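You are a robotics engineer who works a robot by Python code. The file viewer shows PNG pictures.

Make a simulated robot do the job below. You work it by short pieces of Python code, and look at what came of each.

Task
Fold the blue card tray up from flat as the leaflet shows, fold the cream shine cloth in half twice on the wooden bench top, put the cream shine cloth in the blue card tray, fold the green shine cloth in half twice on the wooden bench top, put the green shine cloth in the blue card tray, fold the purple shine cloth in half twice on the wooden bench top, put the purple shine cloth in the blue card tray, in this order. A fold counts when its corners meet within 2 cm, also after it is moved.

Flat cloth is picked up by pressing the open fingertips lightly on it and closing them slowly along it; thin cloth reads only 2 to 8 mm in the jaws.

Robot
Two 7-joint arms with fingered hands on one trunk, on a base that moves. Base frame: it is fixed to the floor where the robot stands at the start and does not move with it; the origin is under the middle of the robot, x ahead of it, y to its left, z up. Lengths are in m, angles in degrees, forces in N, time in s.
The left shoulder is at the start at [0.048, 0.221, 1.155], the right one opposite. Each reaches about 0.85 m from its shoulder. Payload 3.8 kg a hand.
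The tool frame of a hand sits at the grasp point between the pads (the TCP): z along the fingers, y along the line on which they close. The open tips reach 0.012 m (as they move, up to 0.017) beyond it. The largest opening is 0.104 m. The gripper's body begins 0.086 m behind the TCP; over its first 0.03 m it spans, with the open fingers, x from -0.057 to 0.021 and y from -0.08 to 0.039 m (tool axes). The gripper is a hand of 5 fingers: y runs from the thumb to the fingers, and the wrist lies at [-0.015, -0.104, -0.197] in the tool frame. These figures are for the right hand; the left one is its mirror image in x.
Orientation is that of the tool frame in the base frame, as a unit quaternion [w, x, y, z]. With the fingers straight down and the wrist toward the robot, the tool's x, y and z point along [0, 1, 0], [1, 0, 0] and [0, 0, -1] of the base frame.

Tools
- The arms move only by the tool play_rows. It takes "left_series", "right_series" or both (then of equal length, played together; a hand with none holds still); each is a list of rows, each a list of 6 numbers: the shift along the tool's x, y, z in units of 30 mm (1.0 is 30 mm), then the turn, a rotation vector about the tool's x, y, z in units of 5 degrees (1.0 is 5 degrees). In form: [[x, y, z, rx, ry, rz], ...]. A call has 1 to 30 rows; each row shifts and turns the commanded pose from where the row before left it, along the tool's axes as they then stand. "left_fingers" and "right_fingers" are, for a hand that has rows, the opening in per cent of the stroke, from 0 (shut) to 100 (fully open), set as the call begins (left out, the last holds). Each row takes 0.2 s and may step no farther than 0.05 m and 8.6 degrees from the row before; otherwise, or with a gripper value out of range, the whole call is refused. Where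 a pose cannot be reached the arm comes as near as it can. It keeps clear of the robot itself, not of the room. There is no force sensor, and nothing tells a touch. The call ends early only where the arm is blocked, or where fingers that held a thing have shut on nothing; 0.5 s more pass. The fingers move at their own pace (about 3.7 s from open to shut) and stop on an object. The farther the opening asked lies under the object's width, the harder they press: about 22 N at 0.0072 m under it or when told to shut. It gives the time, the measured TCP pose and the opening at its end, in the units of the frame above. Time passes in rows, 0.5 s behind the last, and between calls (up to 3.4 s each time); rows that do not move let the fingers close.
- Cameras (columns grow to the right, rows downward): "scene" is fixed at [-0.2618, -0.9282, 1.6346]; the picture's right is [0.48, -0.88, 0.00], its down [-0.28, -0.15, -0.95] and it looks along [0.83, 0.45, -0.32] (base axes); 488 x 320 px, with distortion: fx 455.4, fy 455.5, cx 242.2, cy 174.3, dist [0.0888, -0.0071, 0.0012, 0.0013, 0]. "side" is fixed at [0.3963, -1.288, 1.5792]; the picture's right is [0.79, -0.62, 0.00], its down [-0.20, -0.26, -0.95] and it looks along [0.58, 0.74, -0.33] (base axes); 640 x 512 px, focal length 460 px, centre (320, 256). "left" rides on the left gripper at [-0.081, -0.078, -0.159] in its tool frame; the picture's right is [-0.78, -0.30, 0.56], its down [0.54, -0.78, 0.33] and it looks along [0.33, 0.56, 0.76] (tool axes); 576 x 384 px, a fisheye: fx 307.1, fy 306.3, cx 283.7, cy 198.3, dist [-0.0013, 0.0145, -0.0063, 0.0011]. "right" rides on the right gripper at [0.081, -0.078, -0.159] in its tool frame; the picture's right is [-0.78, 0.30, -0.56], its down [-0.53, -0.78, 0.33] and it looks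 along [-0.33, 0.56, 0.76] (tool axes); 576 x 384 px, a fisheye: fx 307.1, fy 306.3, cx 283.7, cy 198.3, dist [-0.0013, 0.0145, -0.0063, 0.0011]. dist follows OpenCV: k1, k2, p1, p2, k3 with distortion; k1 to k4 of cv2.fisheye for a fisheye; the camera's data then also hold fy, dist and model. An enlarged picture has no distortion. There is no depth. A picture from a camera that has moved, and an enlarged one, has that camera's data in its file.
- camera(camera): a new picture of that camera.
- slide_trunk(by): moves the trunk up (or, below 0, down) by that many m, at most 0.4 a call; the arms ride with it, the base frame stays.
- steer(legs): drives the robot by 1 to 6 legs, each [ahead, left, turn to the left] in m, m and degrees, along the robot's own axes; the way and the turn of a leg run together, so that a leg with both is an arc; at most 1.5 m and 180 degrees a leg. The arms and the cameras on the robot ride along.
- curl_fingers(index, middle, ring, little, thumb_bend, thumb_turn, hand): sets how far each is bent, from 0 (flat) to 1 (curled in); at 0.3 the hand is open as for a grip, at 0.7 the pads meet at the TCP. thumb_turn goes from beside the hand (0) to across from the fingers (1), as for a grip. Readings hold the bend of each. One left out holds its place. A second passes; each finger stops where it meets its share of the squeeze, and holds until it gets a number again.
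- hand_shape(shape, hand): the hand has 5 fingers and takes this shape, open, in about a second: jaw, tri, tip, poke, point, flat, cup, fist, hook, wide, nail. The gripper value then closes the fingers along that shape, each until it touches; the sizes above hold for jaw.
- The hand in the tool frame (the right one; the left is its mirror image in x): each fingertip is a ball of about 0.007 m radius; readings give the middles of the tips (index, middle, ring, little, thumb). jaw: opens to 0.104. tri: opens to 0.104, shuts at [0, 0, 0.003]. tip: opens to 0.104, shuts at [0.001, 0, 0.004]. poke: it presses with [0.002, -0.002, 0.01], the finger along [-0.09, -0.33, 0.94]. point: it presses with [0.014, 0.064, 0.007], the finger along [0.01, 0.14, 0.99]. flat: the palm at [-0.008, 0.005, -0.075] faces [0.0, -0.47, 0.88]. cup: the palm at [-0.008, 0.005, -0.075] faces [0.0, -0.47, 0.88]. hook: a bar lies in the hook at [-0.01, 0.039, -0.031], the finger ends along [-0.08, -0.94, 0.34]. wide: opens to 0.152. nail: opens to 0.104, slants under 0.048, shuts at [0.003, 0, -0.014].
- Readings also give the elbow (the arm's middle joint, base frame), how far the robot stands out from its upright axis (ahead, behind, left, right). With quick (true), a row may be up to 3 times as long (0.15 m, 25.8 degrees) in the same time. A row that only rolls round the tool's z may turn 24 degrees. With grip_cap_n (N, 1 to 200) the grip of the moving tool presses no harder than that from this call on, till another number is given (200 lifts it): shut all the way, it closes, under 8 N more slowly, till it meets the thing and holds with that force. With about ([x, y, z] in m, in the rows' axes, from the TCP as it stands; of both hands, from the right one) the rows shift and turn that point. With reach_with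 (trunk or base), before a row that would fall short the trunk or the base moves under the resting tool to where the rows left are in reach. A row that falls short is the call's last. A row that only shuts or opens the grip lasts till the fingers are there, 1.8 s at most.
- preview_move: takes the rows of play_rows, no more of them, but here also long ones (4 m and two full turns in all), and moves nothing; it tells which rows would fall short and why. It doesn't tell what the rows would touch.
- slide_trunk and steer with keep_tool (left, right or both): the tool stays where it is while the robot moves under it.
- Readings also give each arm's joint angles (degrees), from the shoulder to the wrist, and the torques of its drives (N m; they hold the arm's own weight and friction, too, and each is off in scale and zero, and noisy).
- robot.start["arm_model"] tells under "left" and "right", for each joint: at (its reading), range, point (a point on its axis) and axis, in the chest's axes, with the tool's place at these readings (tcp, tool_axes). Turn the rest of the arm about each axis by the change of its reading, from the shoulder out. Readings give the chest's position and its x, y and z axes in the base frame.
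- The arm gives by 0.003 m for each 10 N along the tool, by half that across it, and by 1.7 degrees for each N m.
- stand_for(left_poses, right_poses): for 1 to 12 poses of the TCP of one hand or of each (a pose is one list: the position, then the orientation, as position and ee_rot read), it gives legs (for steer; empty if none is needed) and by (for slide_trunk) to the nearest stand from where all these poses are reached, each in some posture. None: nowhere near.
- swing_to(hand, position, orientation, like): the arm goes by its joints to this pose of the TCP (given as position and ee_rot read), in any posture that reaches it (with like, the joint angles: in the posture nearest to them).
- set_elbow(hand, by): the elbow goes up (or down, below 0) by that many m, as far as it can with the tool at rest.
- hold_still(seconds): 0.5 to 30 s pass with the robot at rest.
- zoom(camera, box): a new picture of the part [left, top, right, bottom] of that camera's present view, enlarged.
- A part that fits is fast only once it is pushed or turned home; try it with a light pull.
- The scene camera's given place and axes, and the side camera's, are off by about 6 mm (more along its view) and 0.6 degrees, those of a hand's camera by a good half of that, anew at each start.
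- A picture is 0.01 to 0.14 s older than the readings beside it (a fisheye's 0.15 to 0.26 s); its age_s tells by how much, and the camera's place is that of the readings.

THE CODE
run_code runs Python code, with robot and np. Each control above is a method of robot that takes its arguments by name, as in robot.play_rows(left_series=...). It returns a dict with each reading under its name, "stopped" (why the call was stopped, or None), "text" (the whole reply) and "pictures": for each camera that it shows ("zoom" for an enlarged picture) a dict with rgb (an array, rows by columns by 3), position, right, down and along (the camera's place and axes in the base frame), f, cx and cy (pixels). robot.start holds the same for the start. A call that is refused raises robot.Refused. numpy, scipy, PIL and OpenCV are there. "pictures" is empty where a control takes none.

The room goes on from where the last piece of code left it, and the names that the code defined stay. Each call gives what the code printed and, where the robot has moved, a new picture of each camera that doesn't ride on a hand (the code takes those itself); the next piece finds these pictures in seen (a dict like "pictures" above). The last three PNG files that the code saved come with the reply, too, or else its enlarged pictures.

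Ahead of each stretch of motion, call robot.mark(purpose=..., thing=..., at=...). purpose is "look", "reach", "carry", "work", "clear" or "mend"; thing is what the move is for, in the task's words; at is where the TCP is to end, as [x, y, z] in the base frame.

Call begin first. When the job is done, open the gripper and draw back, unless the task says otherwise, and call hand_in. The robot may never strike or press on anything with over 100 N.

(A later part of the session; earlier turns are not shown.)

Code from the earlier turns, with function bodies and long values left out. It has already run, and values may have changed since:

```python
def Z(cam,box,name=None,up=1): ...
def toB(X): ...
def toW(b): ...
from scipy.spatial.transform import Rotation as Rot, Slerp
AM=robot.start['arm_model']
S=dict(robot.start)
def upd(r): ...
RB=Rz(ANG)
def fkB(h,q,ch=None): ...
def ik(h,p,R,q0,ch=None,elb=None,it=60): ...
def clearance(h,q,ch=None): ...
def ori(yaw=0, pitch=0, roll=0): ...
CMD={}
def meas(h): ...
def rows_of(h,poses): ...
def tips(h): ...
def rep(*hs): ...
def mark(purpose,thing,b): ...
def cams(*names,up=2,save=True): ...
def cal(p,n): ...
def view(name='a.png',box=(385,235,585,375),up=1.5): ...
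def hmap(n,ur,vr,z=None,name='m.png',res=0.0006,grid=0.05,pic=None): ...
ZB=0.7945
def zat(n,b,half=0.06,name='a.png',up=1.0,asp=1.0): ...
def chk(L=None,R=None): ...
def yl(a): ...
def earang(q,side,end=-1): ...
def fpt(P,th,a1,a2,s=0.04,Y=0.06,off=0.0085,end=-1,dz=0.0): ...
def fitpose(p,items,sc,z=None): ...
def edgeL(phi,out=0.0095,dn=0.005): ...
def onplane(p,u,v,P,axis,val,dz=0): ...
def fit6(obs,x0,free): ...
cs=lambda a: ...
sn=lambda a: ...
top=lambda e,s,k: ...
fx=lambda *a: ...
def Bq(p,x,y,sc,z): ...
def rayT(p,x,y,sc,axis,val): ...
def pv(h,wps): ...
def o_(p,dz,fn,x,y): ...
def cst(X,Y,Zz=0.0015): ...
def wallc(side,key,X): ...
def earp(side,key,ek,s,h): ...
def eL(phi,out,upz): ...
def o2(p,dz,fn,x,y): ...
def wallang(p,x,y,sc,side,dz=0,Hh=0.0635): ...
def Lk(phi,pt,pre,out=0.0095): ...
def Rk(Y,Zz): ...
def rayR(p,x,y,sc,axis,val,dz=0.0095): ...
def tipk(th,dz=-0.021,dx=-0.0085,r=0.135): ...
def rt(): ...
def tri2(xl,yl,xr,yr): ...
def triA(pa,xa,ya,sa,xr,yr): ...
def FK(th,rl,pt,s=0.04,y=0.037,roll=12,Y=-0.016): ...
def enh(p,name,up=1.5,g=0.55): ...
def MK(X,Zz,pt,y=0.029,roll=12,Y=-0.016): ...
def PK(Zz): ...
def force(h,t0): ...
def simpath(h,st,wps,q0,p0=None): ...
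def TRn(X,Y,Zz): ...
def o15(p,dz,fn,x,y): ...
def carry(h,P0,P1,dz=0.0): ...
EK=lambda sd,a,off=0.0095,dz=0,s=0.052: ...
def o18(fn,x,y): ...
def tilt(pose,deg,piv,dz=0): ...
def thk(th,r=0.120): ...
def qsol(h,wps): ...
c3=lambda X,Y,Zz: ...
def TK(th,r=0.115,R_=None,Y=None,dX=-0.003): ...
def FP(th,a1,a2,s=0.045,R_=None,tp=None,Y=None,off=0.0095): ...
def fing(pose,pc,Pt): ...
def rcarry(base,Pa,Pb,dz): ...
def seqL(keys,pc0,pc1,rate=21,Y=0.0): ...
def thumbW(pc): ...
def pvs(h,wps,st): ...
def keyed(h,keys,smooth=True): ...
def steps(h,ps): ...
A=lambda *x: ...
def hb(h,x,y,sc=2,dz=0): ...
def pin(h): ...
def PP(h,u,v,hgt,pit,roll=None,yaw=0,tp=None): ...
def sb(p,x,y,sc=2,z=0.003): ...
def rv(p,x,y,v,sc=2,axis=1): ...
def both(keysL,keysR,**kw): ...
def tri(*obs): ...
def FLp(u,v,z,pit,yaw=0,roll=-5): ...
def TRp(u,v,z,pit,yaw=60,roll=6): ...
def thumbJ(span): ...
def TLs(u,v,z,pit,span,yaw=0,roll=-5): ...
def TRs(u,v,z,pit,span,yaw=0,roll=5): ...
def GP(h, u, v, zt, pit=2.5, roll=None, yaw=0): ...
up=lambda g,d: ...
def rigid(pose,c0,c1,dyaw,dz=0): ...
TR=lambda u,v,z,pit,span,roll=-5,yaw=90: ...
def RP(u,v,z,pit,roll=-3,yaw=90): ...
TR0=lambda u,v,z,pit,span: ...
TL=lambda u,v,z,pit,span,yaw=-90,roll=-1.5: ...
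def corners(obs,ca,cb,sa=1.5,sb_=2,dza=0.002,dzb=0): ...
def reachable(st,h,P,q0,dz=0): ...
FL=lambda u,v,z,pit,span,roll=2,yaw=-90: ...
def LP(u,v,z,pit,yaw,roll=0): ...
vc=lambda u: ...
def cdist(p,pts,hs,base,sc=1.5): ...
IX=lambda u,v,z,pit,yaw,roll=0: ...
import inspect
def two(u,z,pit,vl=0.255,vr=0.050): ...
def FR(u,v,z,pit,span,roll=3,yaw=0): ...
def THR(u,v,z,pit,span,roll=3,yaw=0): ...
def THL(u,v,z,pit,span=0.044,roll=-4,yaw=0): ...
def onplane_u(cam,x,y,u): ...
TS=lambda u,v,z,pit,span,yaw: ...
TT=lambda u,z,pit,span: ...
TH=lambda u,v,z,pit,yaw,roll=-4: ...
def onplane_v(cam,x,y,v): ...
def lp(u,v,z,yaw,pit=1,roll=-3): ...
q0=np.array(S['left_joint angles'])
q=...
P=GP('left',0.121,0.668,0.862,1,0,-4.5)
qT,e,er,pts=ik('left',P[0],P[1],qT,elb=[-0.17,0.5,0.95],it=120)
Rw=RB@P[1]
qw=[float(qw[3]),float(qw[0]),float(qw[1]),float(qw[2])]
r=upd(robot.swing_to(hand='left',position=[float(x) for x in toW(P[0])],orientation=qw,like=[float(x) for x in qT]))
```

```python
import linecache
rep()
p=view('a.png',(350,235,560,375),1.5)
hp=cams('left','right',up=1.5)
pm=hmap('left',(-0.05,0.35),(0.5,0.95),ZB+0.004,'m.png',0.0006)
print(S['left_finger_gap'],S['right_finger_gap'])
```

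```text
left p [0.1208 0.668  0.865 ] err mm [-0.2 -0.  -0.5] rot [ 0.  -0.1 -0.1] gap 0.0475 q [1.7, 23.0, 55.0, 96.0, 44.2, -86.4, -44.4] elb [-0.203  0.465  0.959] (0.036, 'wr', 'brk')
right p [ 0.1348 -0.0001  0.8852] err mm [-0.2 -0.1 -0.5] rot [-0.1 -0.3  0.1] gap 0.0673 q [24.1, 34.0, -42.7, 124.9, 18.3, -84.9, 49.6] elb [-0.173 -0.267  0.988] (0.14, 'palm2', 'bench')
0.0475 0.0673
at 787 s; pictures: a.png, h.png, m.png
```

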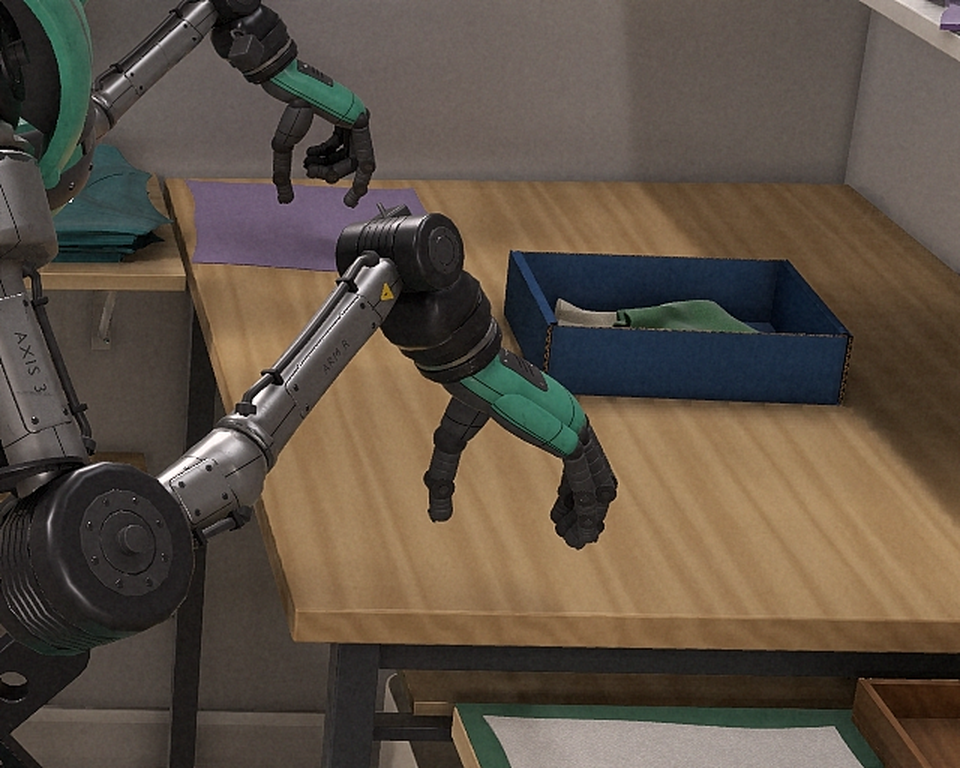

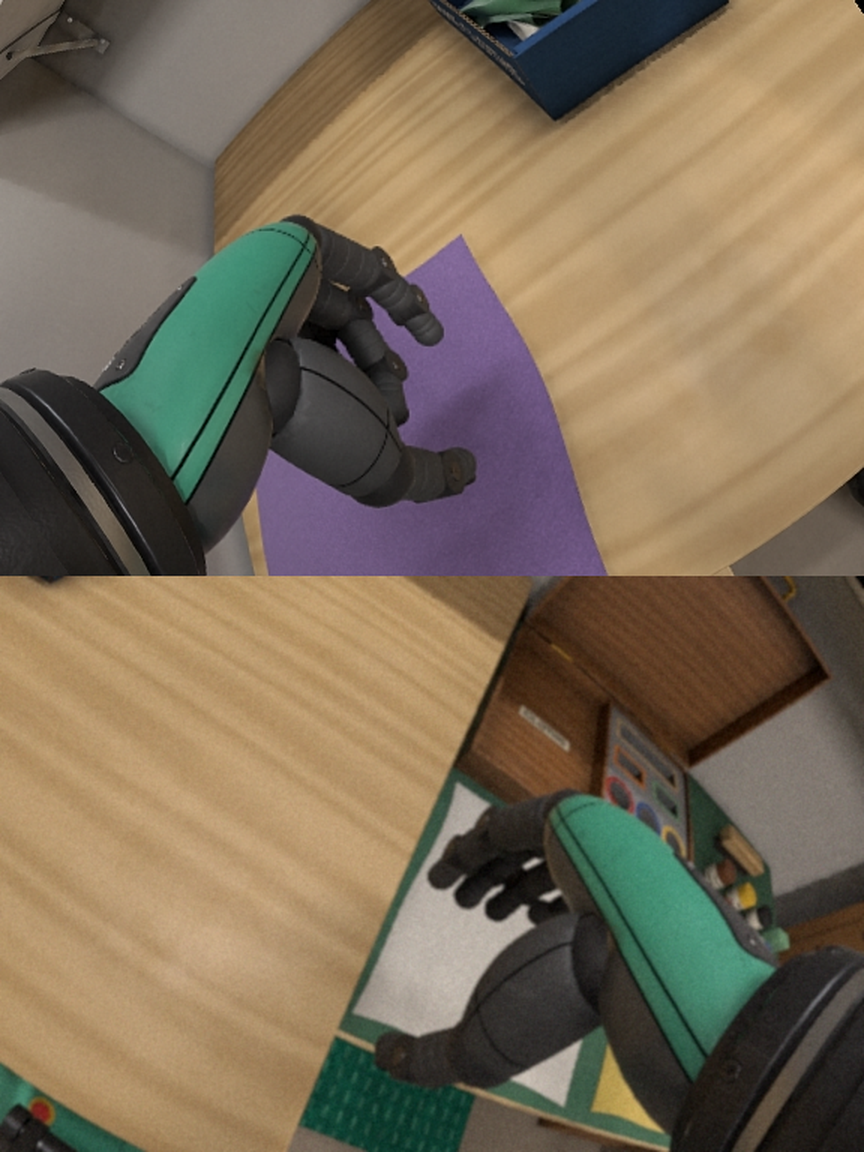

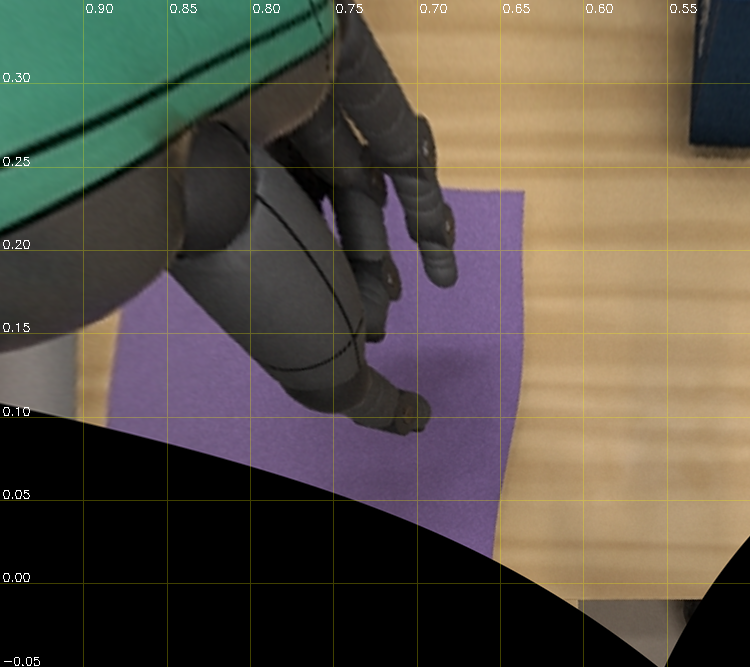

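```python
ks=sorted([k for k in linecache.cache if k.startswith('code')],key=lambda s:int(''.join(c for c in s if c.isdigit())))
L_=[]
for k in ks:
    src=''.join(linecache.cache[k][2])
    if 'green shine' in src and ('both(' in src or 'play(' in src): L_.append(k)
print(L_)
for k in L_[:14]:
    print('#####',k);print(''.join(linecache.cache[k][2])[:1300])
```

```text
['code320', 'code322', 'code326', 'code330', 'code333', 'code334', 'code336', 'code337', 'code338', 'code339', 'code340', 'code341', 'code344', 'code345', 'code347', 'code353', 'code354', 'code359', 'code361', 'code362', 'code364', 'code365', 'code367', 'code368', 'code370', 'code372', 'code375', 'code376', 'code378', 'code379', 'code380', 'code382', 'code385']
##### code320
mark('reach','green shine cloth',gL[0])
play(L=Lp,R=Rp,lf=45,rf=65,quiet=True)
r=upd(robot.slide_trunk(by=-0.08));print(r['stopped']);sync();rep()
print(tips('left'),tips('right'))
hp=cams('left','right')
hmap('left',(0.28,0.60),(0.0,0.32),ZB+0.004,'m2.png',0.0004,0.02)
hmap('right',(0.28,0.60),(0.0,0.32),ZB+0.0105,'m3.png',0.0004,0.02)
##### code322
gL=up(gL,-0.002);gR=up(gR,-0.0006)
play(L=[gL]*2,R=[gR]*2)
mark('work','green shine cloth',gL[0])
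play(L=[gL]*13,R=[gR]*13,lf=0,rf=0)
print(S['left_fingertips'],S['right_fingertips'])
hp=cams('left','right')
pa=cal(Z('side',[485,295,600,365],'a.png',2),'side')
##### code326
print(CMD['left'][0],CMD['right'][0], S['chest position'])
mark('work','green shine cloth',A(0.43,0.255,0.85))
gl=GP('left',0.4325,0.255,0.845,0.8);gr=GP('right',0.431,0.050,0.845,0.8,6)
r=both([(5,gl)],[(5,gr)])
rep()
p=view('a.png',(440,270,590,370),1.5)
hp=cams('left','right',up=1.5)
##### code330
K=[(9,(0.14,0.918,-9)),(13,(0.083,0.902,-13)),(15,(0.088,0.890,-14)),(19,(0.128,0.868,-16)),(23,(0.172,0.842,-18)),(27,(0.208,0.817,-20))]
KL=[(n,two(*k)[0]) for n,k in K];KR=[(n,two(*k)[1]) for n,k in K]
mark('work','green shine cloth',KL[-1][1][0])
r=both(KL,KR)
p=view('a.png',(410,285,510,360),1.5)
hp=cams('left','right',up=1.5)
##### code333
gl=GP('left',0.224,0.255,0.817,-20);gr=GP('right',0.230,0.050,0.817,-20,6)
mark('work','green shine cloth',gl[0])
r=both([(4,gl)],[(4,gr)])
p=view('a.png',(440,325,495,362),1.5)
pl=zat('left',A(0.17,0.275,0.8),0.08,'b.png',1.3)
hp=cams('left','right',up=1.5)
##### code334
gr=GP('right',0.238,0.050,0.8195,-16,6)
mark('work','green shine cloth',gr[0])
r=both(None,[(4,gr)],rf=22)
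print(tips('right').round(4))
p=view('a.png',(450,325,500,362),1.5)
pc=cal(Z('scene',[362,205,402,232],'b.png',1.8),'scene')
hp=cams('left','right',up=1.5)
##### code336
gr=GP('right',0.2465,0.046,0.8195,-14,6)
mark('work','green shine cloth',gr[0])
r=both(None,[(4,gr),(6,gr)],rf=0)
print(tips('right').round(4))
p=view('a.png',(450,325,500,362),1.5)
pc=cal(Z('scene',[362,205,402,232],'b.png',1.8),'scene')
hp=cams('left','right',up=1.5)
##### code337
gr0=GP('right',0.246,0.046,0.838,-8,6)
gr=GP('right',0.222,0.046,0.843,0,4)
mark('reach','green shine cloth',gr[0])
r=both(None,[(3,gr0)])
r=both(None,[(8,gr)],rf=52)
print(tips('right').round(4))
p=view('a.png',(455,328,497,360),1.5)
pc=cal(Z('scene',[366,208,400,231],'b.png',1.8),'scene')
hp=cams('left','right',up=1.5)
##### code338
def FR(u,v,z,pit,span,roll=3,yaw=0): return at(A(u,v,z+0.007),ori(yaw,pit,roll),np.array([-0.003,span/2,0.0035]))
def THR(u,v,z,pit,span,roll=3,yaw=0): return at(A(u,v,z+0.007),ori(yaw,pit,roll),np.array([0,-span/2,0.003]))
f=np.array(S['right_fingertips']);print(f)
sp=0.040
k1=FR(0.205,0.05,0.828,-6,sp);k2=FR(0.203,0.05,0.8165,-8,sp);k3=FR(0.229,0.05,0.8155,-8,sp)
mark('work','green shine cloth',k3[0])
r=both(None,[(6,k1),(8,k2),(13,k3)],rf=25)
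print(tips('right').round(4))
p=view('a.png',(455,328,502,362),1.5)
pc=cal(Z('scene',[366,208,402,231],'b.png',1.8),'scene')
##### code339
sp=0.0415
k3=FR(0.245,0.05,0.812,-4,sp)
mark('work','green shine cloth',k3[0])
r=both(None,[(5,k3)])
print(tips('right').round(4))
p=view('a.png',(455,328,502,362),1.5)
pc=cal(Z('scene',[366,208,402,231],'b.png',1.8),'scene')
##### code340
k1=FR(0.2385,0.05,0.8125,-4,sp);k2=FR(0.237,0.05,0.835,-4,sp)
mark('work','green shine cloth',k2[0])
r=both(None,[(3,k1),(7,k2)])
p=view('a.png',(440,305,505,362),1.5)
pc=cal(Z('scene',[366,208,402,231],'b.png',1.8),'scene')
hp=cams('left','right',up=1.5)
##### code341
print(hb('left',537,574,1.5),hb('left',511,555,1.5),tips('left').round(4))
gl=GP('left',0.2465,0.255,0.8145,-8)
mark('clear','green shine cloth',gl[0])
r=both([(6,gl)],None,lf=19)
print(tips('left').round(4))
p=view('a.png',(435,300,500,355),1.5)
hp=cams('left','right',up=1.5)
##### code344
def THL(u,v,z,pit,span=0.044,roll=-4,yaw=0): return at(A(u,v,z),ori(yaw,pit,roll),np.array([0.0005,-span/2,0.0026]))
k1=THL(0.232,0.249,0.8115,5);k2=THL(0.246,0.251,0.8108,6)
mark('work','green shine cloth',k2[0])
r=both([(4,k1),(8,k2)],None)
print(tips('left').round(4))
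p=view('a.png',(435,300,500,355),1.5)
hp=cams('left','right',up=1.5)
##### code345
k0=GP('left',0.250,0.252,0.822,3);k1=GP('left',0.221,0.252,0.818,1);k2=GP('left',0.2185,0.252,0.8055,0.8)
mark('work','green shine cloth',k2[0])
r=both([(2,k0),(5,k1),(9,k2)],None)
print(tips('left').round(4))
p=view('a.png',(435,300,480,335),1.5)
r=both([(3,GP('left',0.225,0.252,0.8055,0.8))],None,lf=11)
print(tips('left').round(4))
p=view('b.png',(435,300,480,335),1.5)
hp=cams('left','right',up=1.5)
at 787 s; pictures: none, as the robot has not moved
```

```python
g0=GP('left',0.121,0.670,0.814,0.8,0,-4.5)
mark('reach','purple shine cloth',GP('left',0.121,0.670,0.804,0.8,0,-4.5)[0])
r=both([(11,g0)],None,lf=63)
print(tips('left').round(4),S['left_fingertips'],S['left_finger_gap'])
hp=cams('left')
# preview the drag
gp=GP('left',0.121,0.670,0.804,0.8,-1.5,-4.5)
kL=[(3,gp),(7,GP('left',0.119,0.62,0.804,0.8,-1.5,-1.5)),(11,GP('left',0.117,0.52,0.804,0.8,-1.5,0)),(24,GP('left',0.117,0.16,0.804,0.8,-1.5,0)),(30,GP('left',0.120,0.058,0.804,0.8,-1.5,0))]
kR=[(14,CMD['right']),(30,GP('right',0.135,-0.175,0.87,0.8,5.5,0))]
Lp=keyed('left',kL);Rp=keyed('right',kR);print(steps('left',Lp));print(chk(L=Lp,R=Rp));print(pv('left',Lp))
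```

```text
(np.float64(0.0058), np.float64(0.0))
 chk left err 0.0001 (0.036, 'wr', 'brk') [  1.  21.  54.  90.  44. -80. -49.] [-0.205  0.456  0.954]
 armarm (0.272, 'sh', 'sh')
left p [0.1215 0.6691 0.8172] err mm [ 0.5 -0.9 -0.3] rot [-0.  -0.2 -0.1] gap 0.0957 q [1.0, 21.0, 53.9, 90.5, 43.9, -80.1, -48.7] elb [-0.205  0.456  0.954] (0.055, 'wr', 'brk')
[[0.1759 0.6593 0.8138]
 [0.1772 0.6757 0.8143]
 [0.1793 0.6918 0.8191]
 [0.1769 0.7067 0.8353]
 [0.065  0.6733 0.8132]] [[-0.0055, 0.0549, 0.0043], [0.011, 0.0549, 0.0038], [0.0272, 0.0558, -0.001], [0.0419, 0.0525, -0.0172], [-0.0003, -0.0567, 0.003]] 0.0957
(np.float64(0.0302), np.float64(1.0))
 chk left err 0.0001 (0.056, 'wr', 'brk') [-12. -22. -28. 110. -41. -67.  24.] [-0.284  0.214  0.956]
 chk right err 0.0001 (0.141, 'palm2', 'bench') [  5.  64. -20. 125.  40. -58.  41.] [-0.259 -0.37   1.083]
 armarm (0.066, 'cam', 'cam')
True
every row is in reach | left fingertips at the last pose, as now bent (base frame): [[1.616, -0.538, 0.804], [1.627, -0.525, 0.804], [1.638, -0.513, 0.807], [1.646, -0.499, 0.824], [1.536, -0.46, 0.803]]
at 790 s; pictures: scene, side, h.png
```

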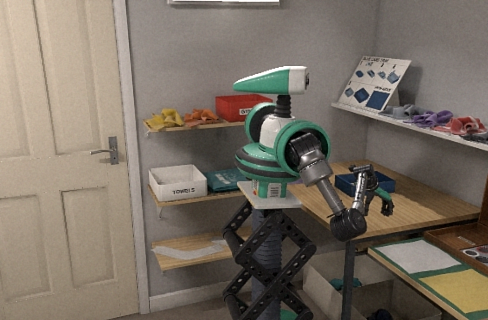

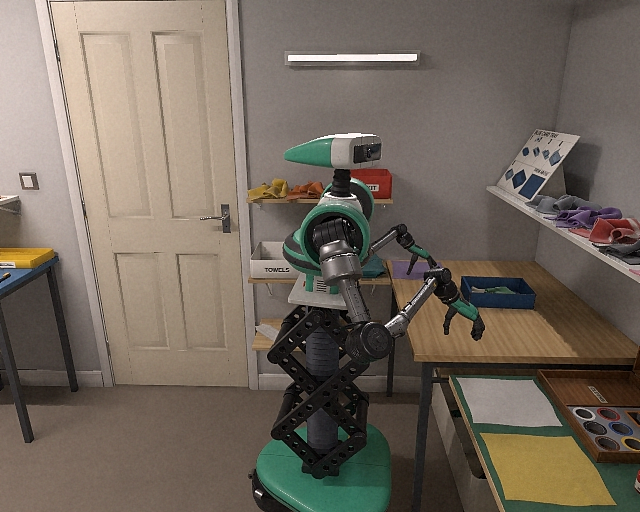

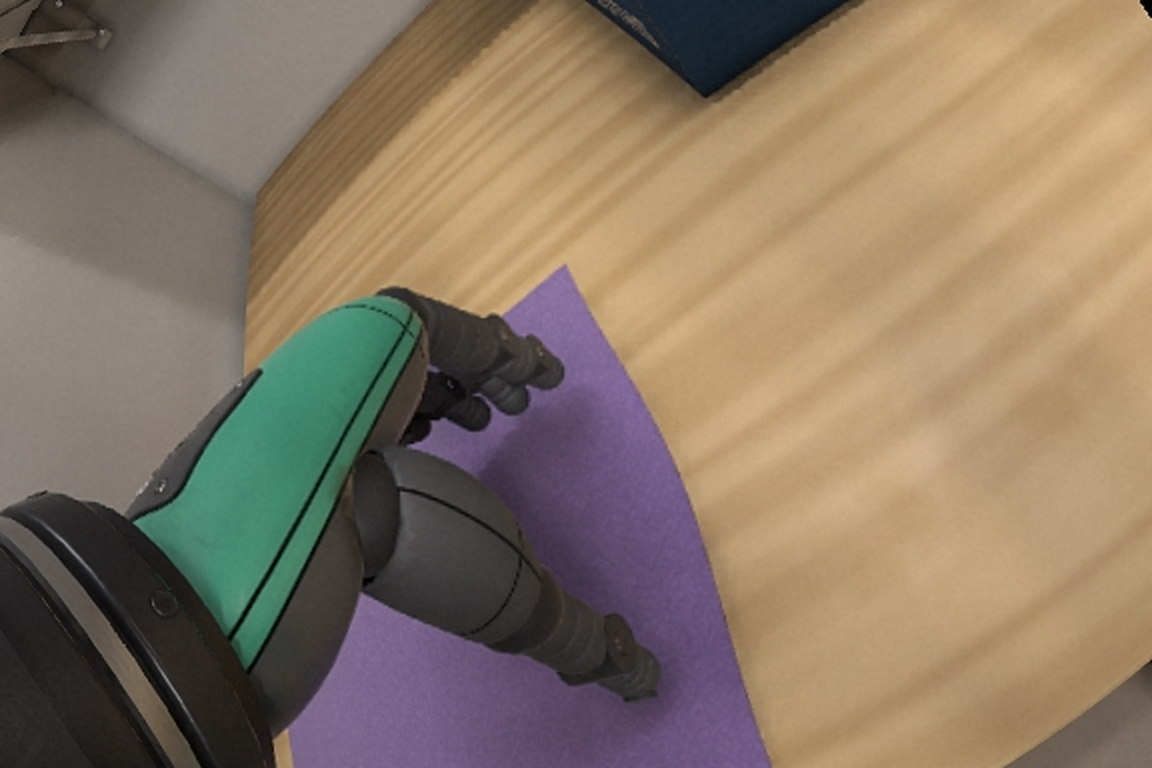

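```python
mark('carry','purple shine cloth',kL[-1][1][0])
kL1=[(3,gp),(4,gp),(8,GP('left',0.119,0.625,0.804,0.8,-1.5,-1.5)),(13,GP('left',0.117,0.53,0.804,0.8,-1.5,0))]
r=both(kL1,None)
print(tips('left').round(4))
hp=cams('left')
pm=hmap('left',(-0.05,0.35),(0.4,0.85),ZB+0.004,'m.png',0.0006)
p=view('a.png',(380,250,500,330),1.5)
```

```text
(np.float64(0.0236), np.float64(1.0))
 chk left err 0.0001 (0.056, 'wr', 'brk') [ -6.   1.  45. 115.  31. -78. -34.] [-0.247  0.359  0.927]
 armarm (0.272, 'sh', 'sh')
left p [0.1165 0.5299 0.8074] err mm [-0.5 -0.1 -0.1] rot [ 0.4  0.  -0.1] gap 0.0957 q [-15.6, 12.2, 37.5, 114.9, 37.2, -70.1, -22.5] elb [-0.286  0.416  0.946] (0.062, 'palm2', 'bench')
[[0.1714 0.5242 0.8039]
 [0.1715 0.5407 0.8041]
 [0.1723 0.557  0.8086]
 [0.1688 0.572  0.8245]
 [0.0598 0.5296 0.8037]]
at 793 s; pictures: scene, side, h.png, m.png, a.png
```

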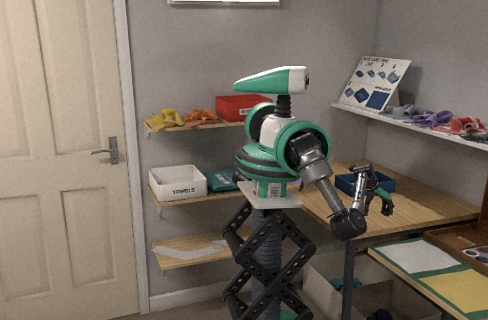

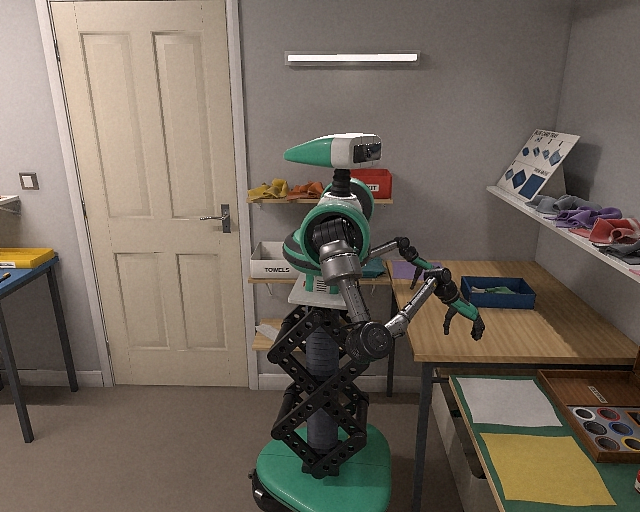

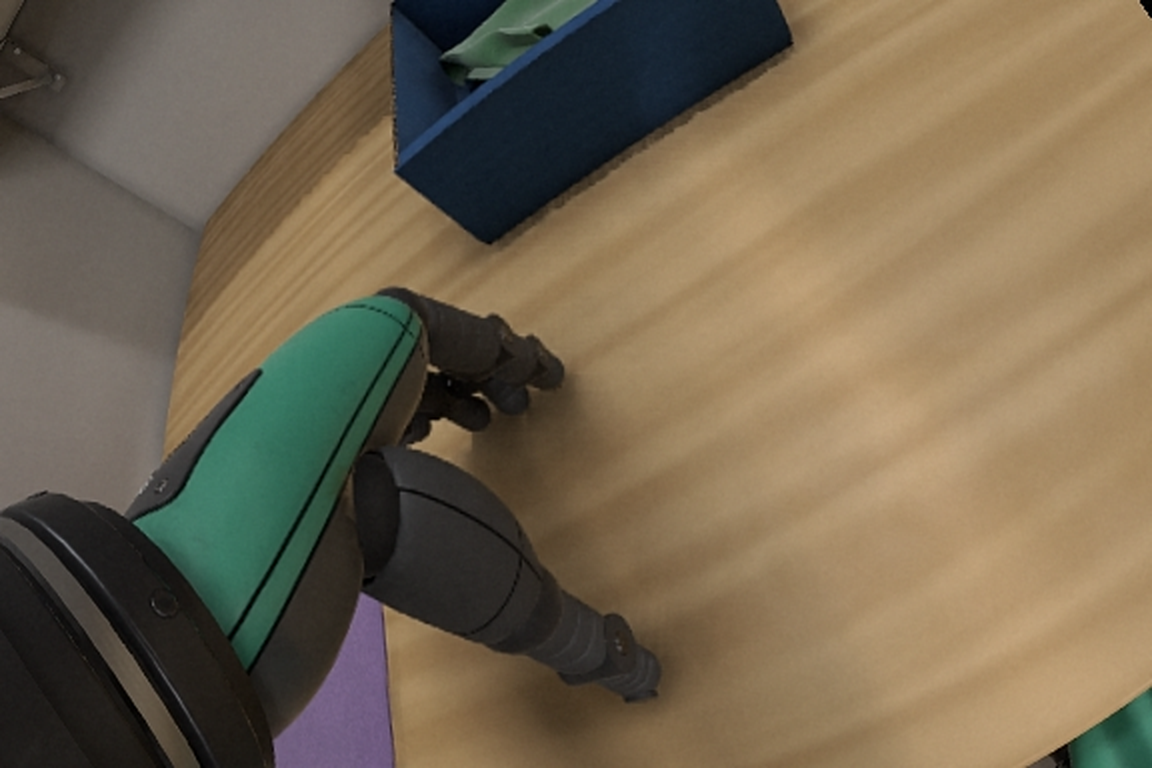

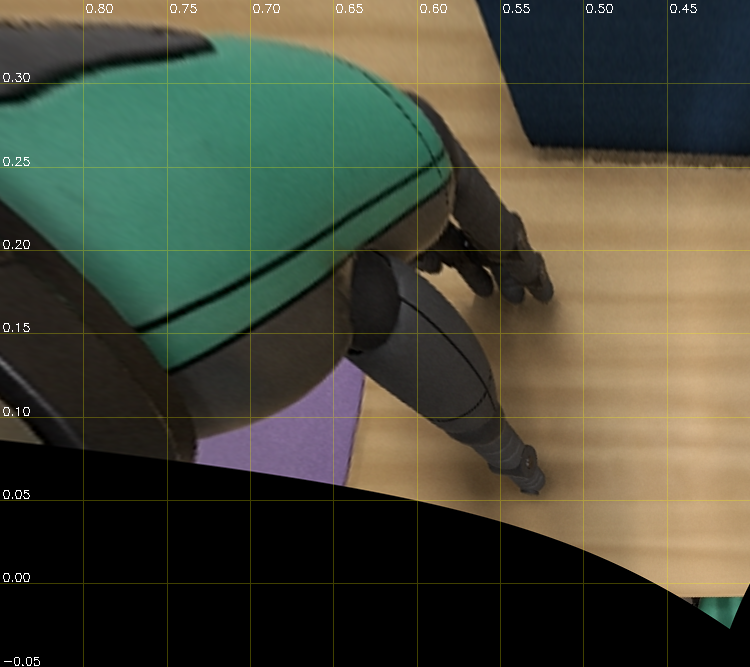

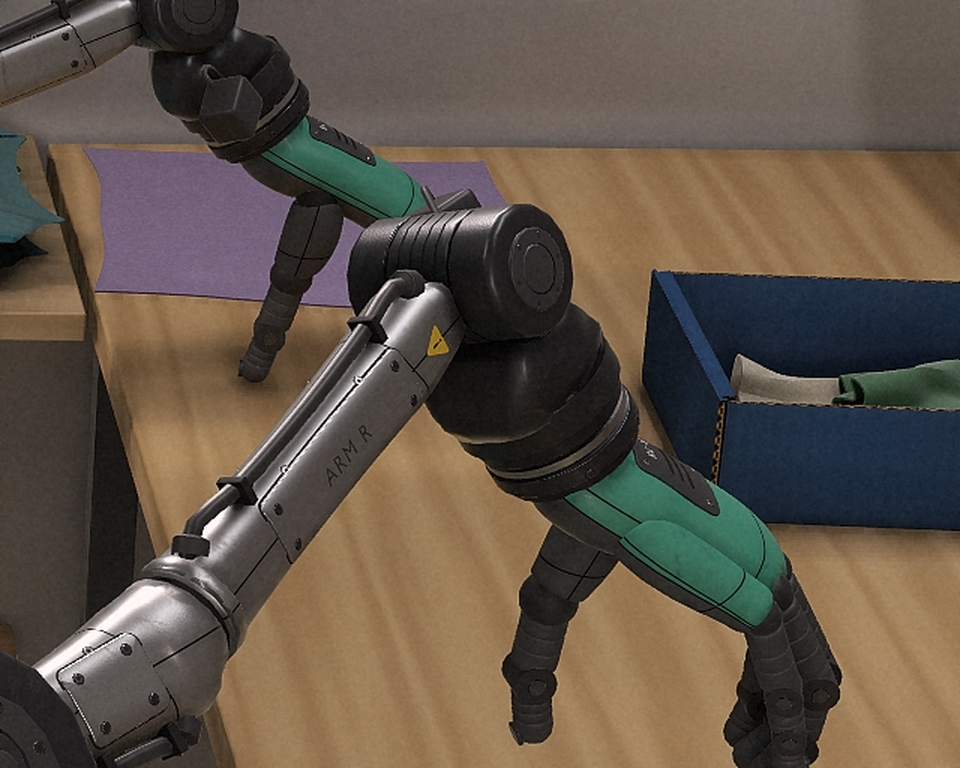

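```python
rep()
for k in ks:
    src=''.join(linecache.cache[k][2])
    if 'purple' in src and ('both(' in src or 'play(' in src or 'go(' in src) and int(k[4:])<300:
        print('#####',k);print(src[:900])
p=view('a.png',(400,275,425,295),1.5)
pz=zat('left',A(0.06,0.53,0.80),0.03,'b.png',1.3)
```

```text
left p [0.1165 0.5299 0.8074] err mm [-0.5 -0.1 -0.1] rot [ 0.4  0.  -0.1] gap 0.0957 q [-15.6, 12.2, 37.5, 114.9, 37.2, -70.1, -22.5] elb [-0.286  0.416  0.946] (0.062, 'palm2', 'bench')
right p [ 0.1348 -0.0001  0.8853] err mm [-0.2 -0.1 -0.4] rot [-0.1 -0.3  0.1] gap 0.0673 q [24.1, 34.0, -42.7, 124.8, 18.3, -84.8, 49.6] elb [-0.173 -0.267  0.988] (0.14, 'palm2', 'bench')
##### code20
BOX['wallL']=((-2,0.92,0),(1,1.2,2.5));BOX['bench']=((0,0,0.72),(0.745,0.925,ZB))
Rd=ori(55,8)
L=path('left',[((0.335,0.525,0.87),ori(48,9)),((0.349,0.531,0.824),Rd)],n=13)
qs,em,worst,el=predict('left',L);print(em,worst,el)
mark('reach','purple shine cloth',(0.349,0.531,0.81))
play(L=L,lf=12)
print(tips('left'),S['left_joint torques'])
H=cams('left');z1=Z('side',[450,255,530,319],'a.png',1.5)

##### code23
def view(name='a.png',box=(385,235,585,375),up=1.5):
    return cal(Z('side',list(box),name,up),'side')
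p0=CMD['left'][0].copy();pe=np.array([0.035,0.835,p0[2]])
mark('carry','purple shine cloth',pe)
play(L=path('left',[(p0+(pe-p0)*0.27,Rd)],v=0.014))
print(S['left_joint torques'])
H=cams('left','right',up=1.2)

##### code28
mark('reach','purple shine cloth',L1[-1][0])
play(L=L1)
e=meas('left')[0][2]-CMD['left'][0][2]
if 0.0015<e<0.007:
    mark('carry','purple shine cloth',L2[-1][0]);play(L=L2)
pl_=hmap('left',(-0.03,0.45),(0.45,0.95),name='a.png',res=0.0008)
at 793 s; pictures: a.png, b.png
```

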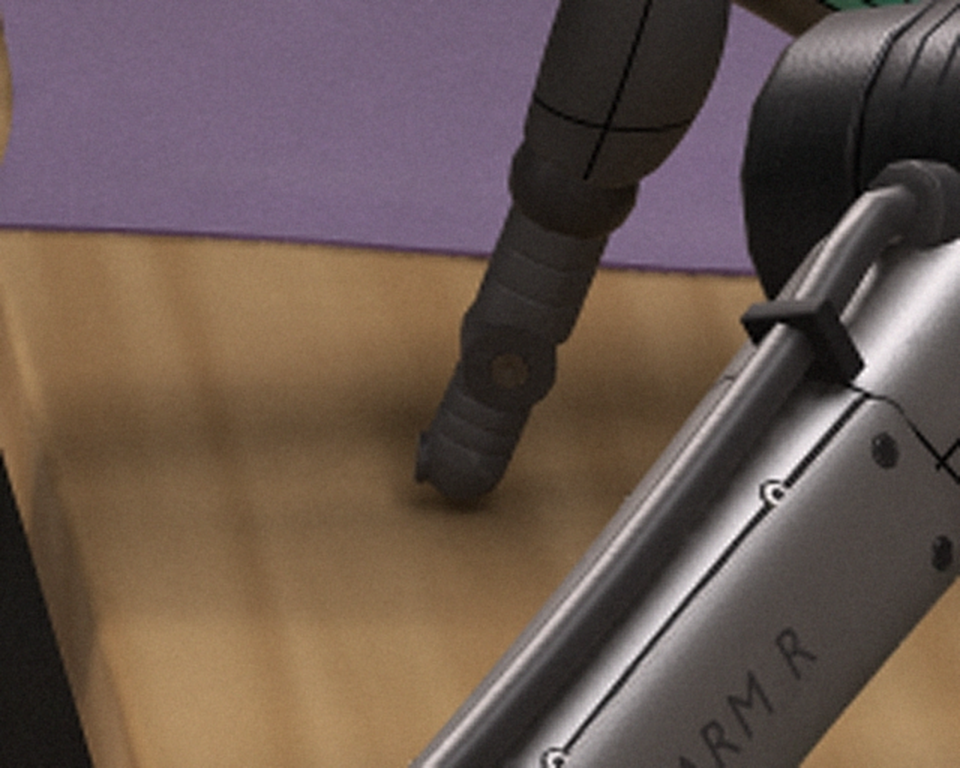

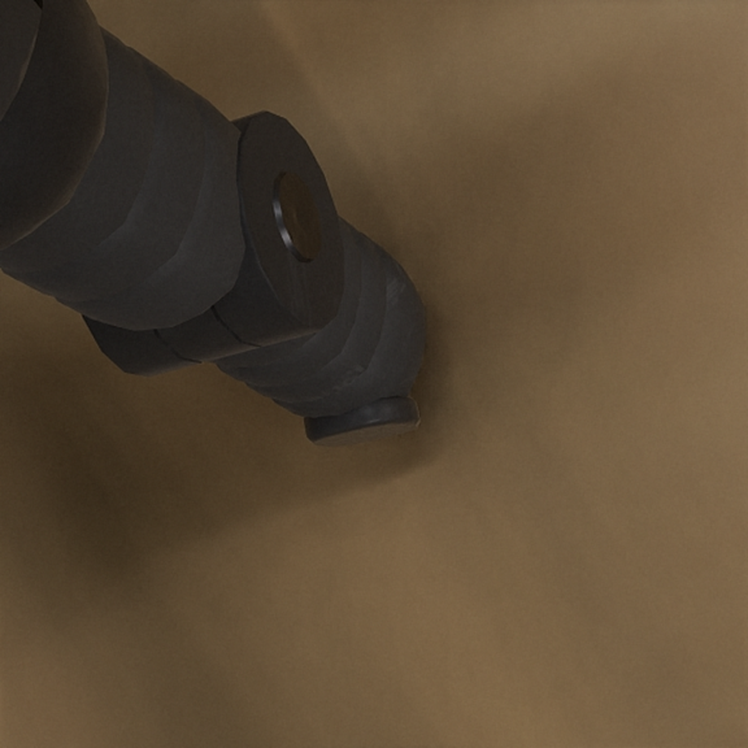

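```python
gp=GP('left',0.121,0.668,0.7995,0.6,-1.5,-4.0)
mark('mend','purple shine cloth',gp[0])
r=both([(2,GP('left',0.117,0.545,0.816,0.8,-1.5,0)),(8,GP('left',0.121,0.662,0.818,0.6,-1.5,-3.7)),(12,gp)],None)
print(tips('left').round(4),S['left_fingertips'])
pm=hmap('left',(-0.05,0.35),(0.5,0.95),ZB+0.002,'m.png',0.0006)
```

```text
(np.float64(0.026), np.float64(0.9))
 chk left err 0.0001 (0.054, 'wr', 'brk') [ -8.  28.  47.  88.  54. -71. -42.] [-0.24   0.49   0.974]
 armarm (0.272, 'sh', 'sh')
left p [0.1221 0.6677 0.8056] err mm [ 1.1 -0.3  2.6] rot [-0.3 -0.1  0.3] gap 0.0957 q [-8.7, 28.8, 46.6, 87.8, 55.0, -70.9, -41.4] elb [-0.24   0.492  0.975] (0.06, 'wr', 'brk')
[[0.1766 0.6585 0.8022]
 [0.1776 0.675  0.8022]
 [0.1795 0.6912 0.8065]
 [0.177  0.7066 0.8221]
 [0.0649 0.6718 0.802 ]] [[-0.0055, 0.0549, 0.0043], [0.011, 0.0549, 0.0038], [0.0272, 0.0558, -0.001], [0.0419, 0.0525, -0.0172], [0.0005, -0.0574, 0.0028]]
at 795 s; pictures: scene, side, m.png
```

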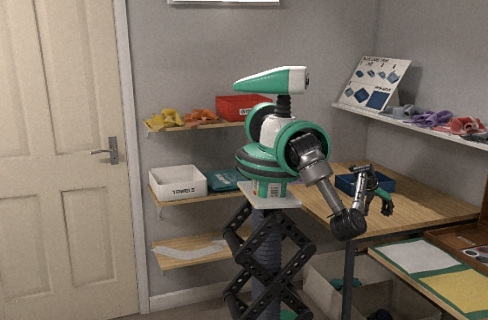

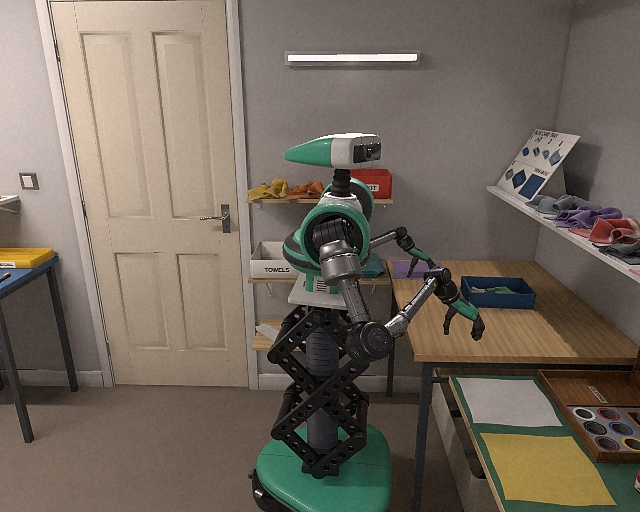

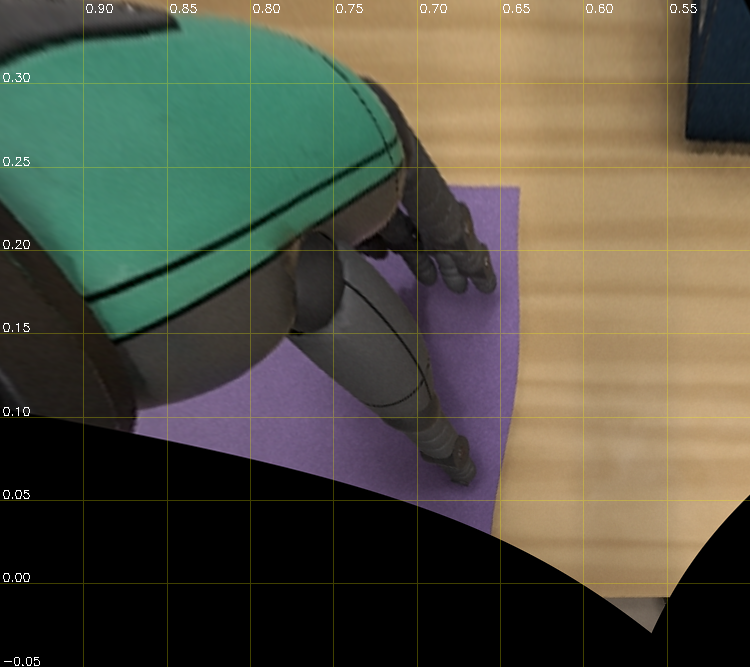

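```python
mark('carry','purple shine cloth',GP('left',0.120,0.058,0.804,0.8,-1.5,0)[0])
kL1=[(4,GP('left',0.119,0.625,0.7995,0.6,-1.5,-1.5)),(10,GP('left',0.117,0.50,0.7998,0.6,-1.5,0.5))]
r=both(kL1,None)
print(tips('left').round(4))
pm=hmap('left',(-0.05,0.35),(0.35,0.8),ZB+0.002,'m.png',0.0006)
p=view('a.png',(380,250,500,330),1.5)
```

```text
(np.float64(0.0265), np.float64(0.7))
 chk left err 0.0 (0.058, 'palm2', 'bench') [-16.  10.  34. 118.  33. -69. -19.] [-0.292  0.402  0.944]
 armarm (0.272, 'sh', 'sh')
left p [0.1175 0.5008 0.8058] err mm [0.5 0.8 2.5] rot [ 0.3  0.3 -0.2] gap 0.0941 q [-18.0, 12.6, 32.8, 118.1, 34.1, -68.5, -16.5] elb [-0.296  0.417  0.949] (0.061, 'palm2', 'bench')
[[0.1725 0.4955 0.8019]
 [0.1724 0.512  0.8021]
 [0.1732 0.5283 0.8066]
 [0.1697 0.5433 0.8225]
 [0.0612 0.5002 0.8027]]
at 798 s; pictures: scene, side, m.png, a.png
```

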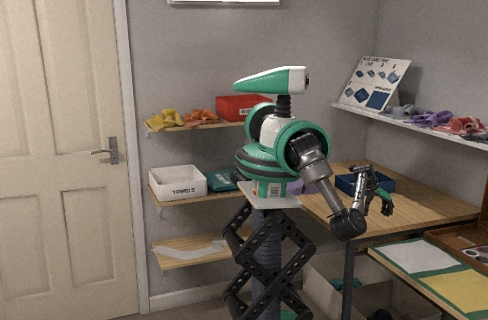

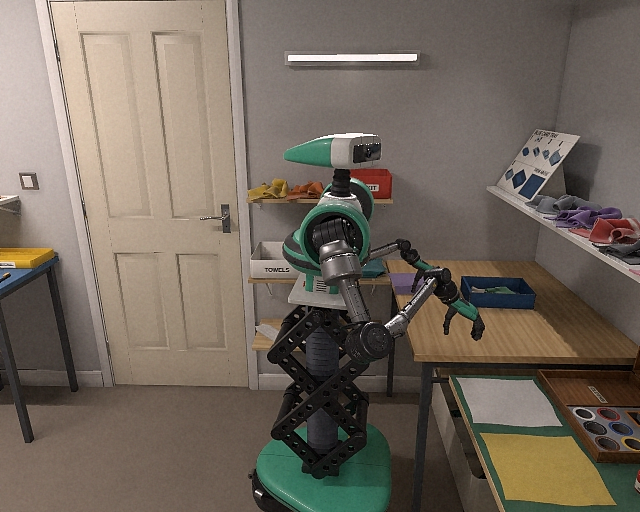

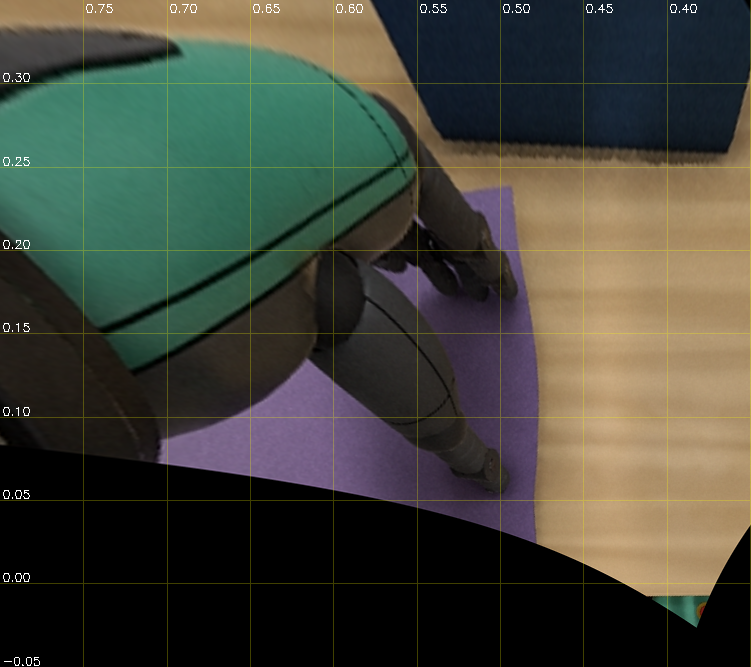

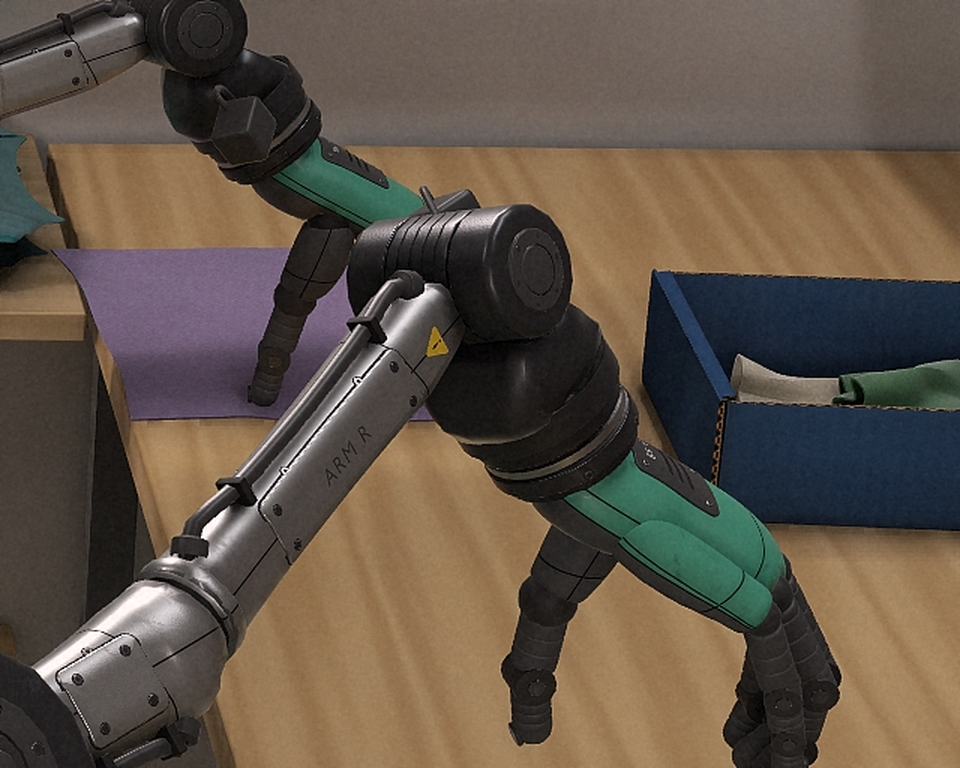

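```python
print(sb(p,52,250,1.5),sb(p,133,420,1.5),sb(p,300,416,1.5),sb(p,290,249,1.5))
print('bench edge',sb(p,118,420,1.5,0),sb(p,50,148,1.5,0))
pr=zat('right',A(0.13,0.6,0.795),0.3,'b.png',1.3)
pc=cal(Z('scene',[280,165,345,208],'c.png',2),'scene')
```

```text
[-0.0231  0.7259  0.7975] [-0.0046  0.4783  0.7975] [0.0839 0.4862 0.7975] [0.1171 0.7315 0.7975]
bench edge [-0.0115  0.485   0.7945] [-0.006   0.9147  0.7945]
at 798 s; pictures: b.png, c.png
```

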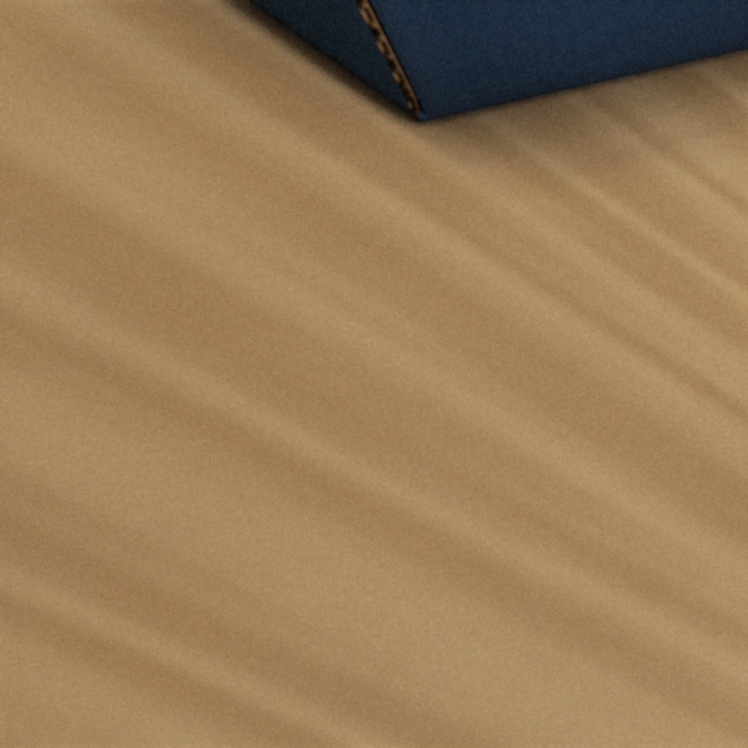

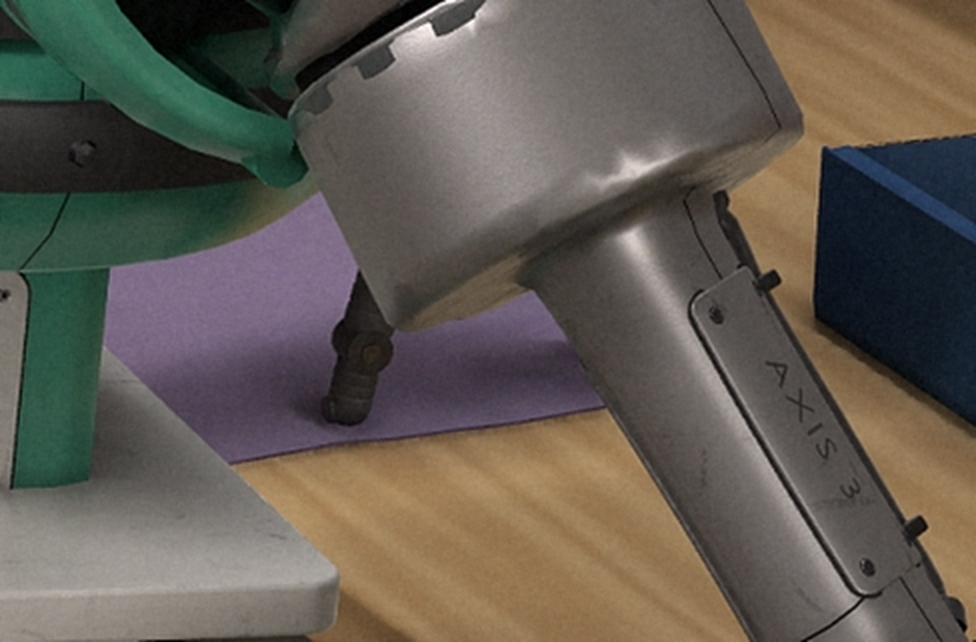

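```python
kL1=[(4,GP('left',0.121,0.44,0.7992,0.0,-1.5,-1.2)),(11,GP('left',0.123,0.275,0.8003,0.0,-1.5,-2.5))]
kR1=[(3,CMD['right']),(11,GP('right',0.13,-0.06,0.872,-1,5.5,0))]
r=both(kL1,kR1,rf=40)
print(tips('left').round(4))
pm=hmap('left',(-0.05,0.35),(0.15,0.6),ZB+0.003,'m.png',0.0006)
p=view('a.png',(385,265,495,345),1.5)
```

```text
(np.float64(0.0296), np.float64(0.5)) (np.float64(0.0106), np.float64(0.4))
 chk left err 0.0 (0.058, 'palm2', 'bench') [-17.  -5.   1. 128.  -3. -69.  -0.] [-0.304  0.312  0.938]
 chk right err 0.0001 (0.141, 'palm2', 'bench') [ 18.  45. -35. 128.  24. -77.  48.] [-0.209 -0.311  1.012]
 armarm (0.16, 'cam', 'cam')
left p [0.1236 0.2757 0.8069] err mm [0.6 0.7 3.1] rot [ 0.4 -0.4  0.3] gap 0.0884 q [-16.8, 11.9, -5.9, 128.5, 0.0, -69.7, 16.6] elb [-0.29   0.394  0.941] (0.062, 'palm2', 'bench')
right p [ 0.1293 -0.0601  0.8821] err mm [-0.7 -0.1 -0.6] rot [-0.1  0.   0.3] gap 0.0413 q [17.6, 45.1, -35.2, 128.3, 24.0, -76.5, 47.4] elb [-0.21  -0.311  1.012] (0.155, 'palm2', 'bench')
[[0.1783 0.268  0.8031]
 [0.1789 0.2845 0.8033]
 [0.1804 0.3007 0.8078]
 [0.1776 0.3158 0.8237]
 [0.0724 0.2769 0.8042]]
at 801 s; pictures: scene, side, m.png, a.png
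```

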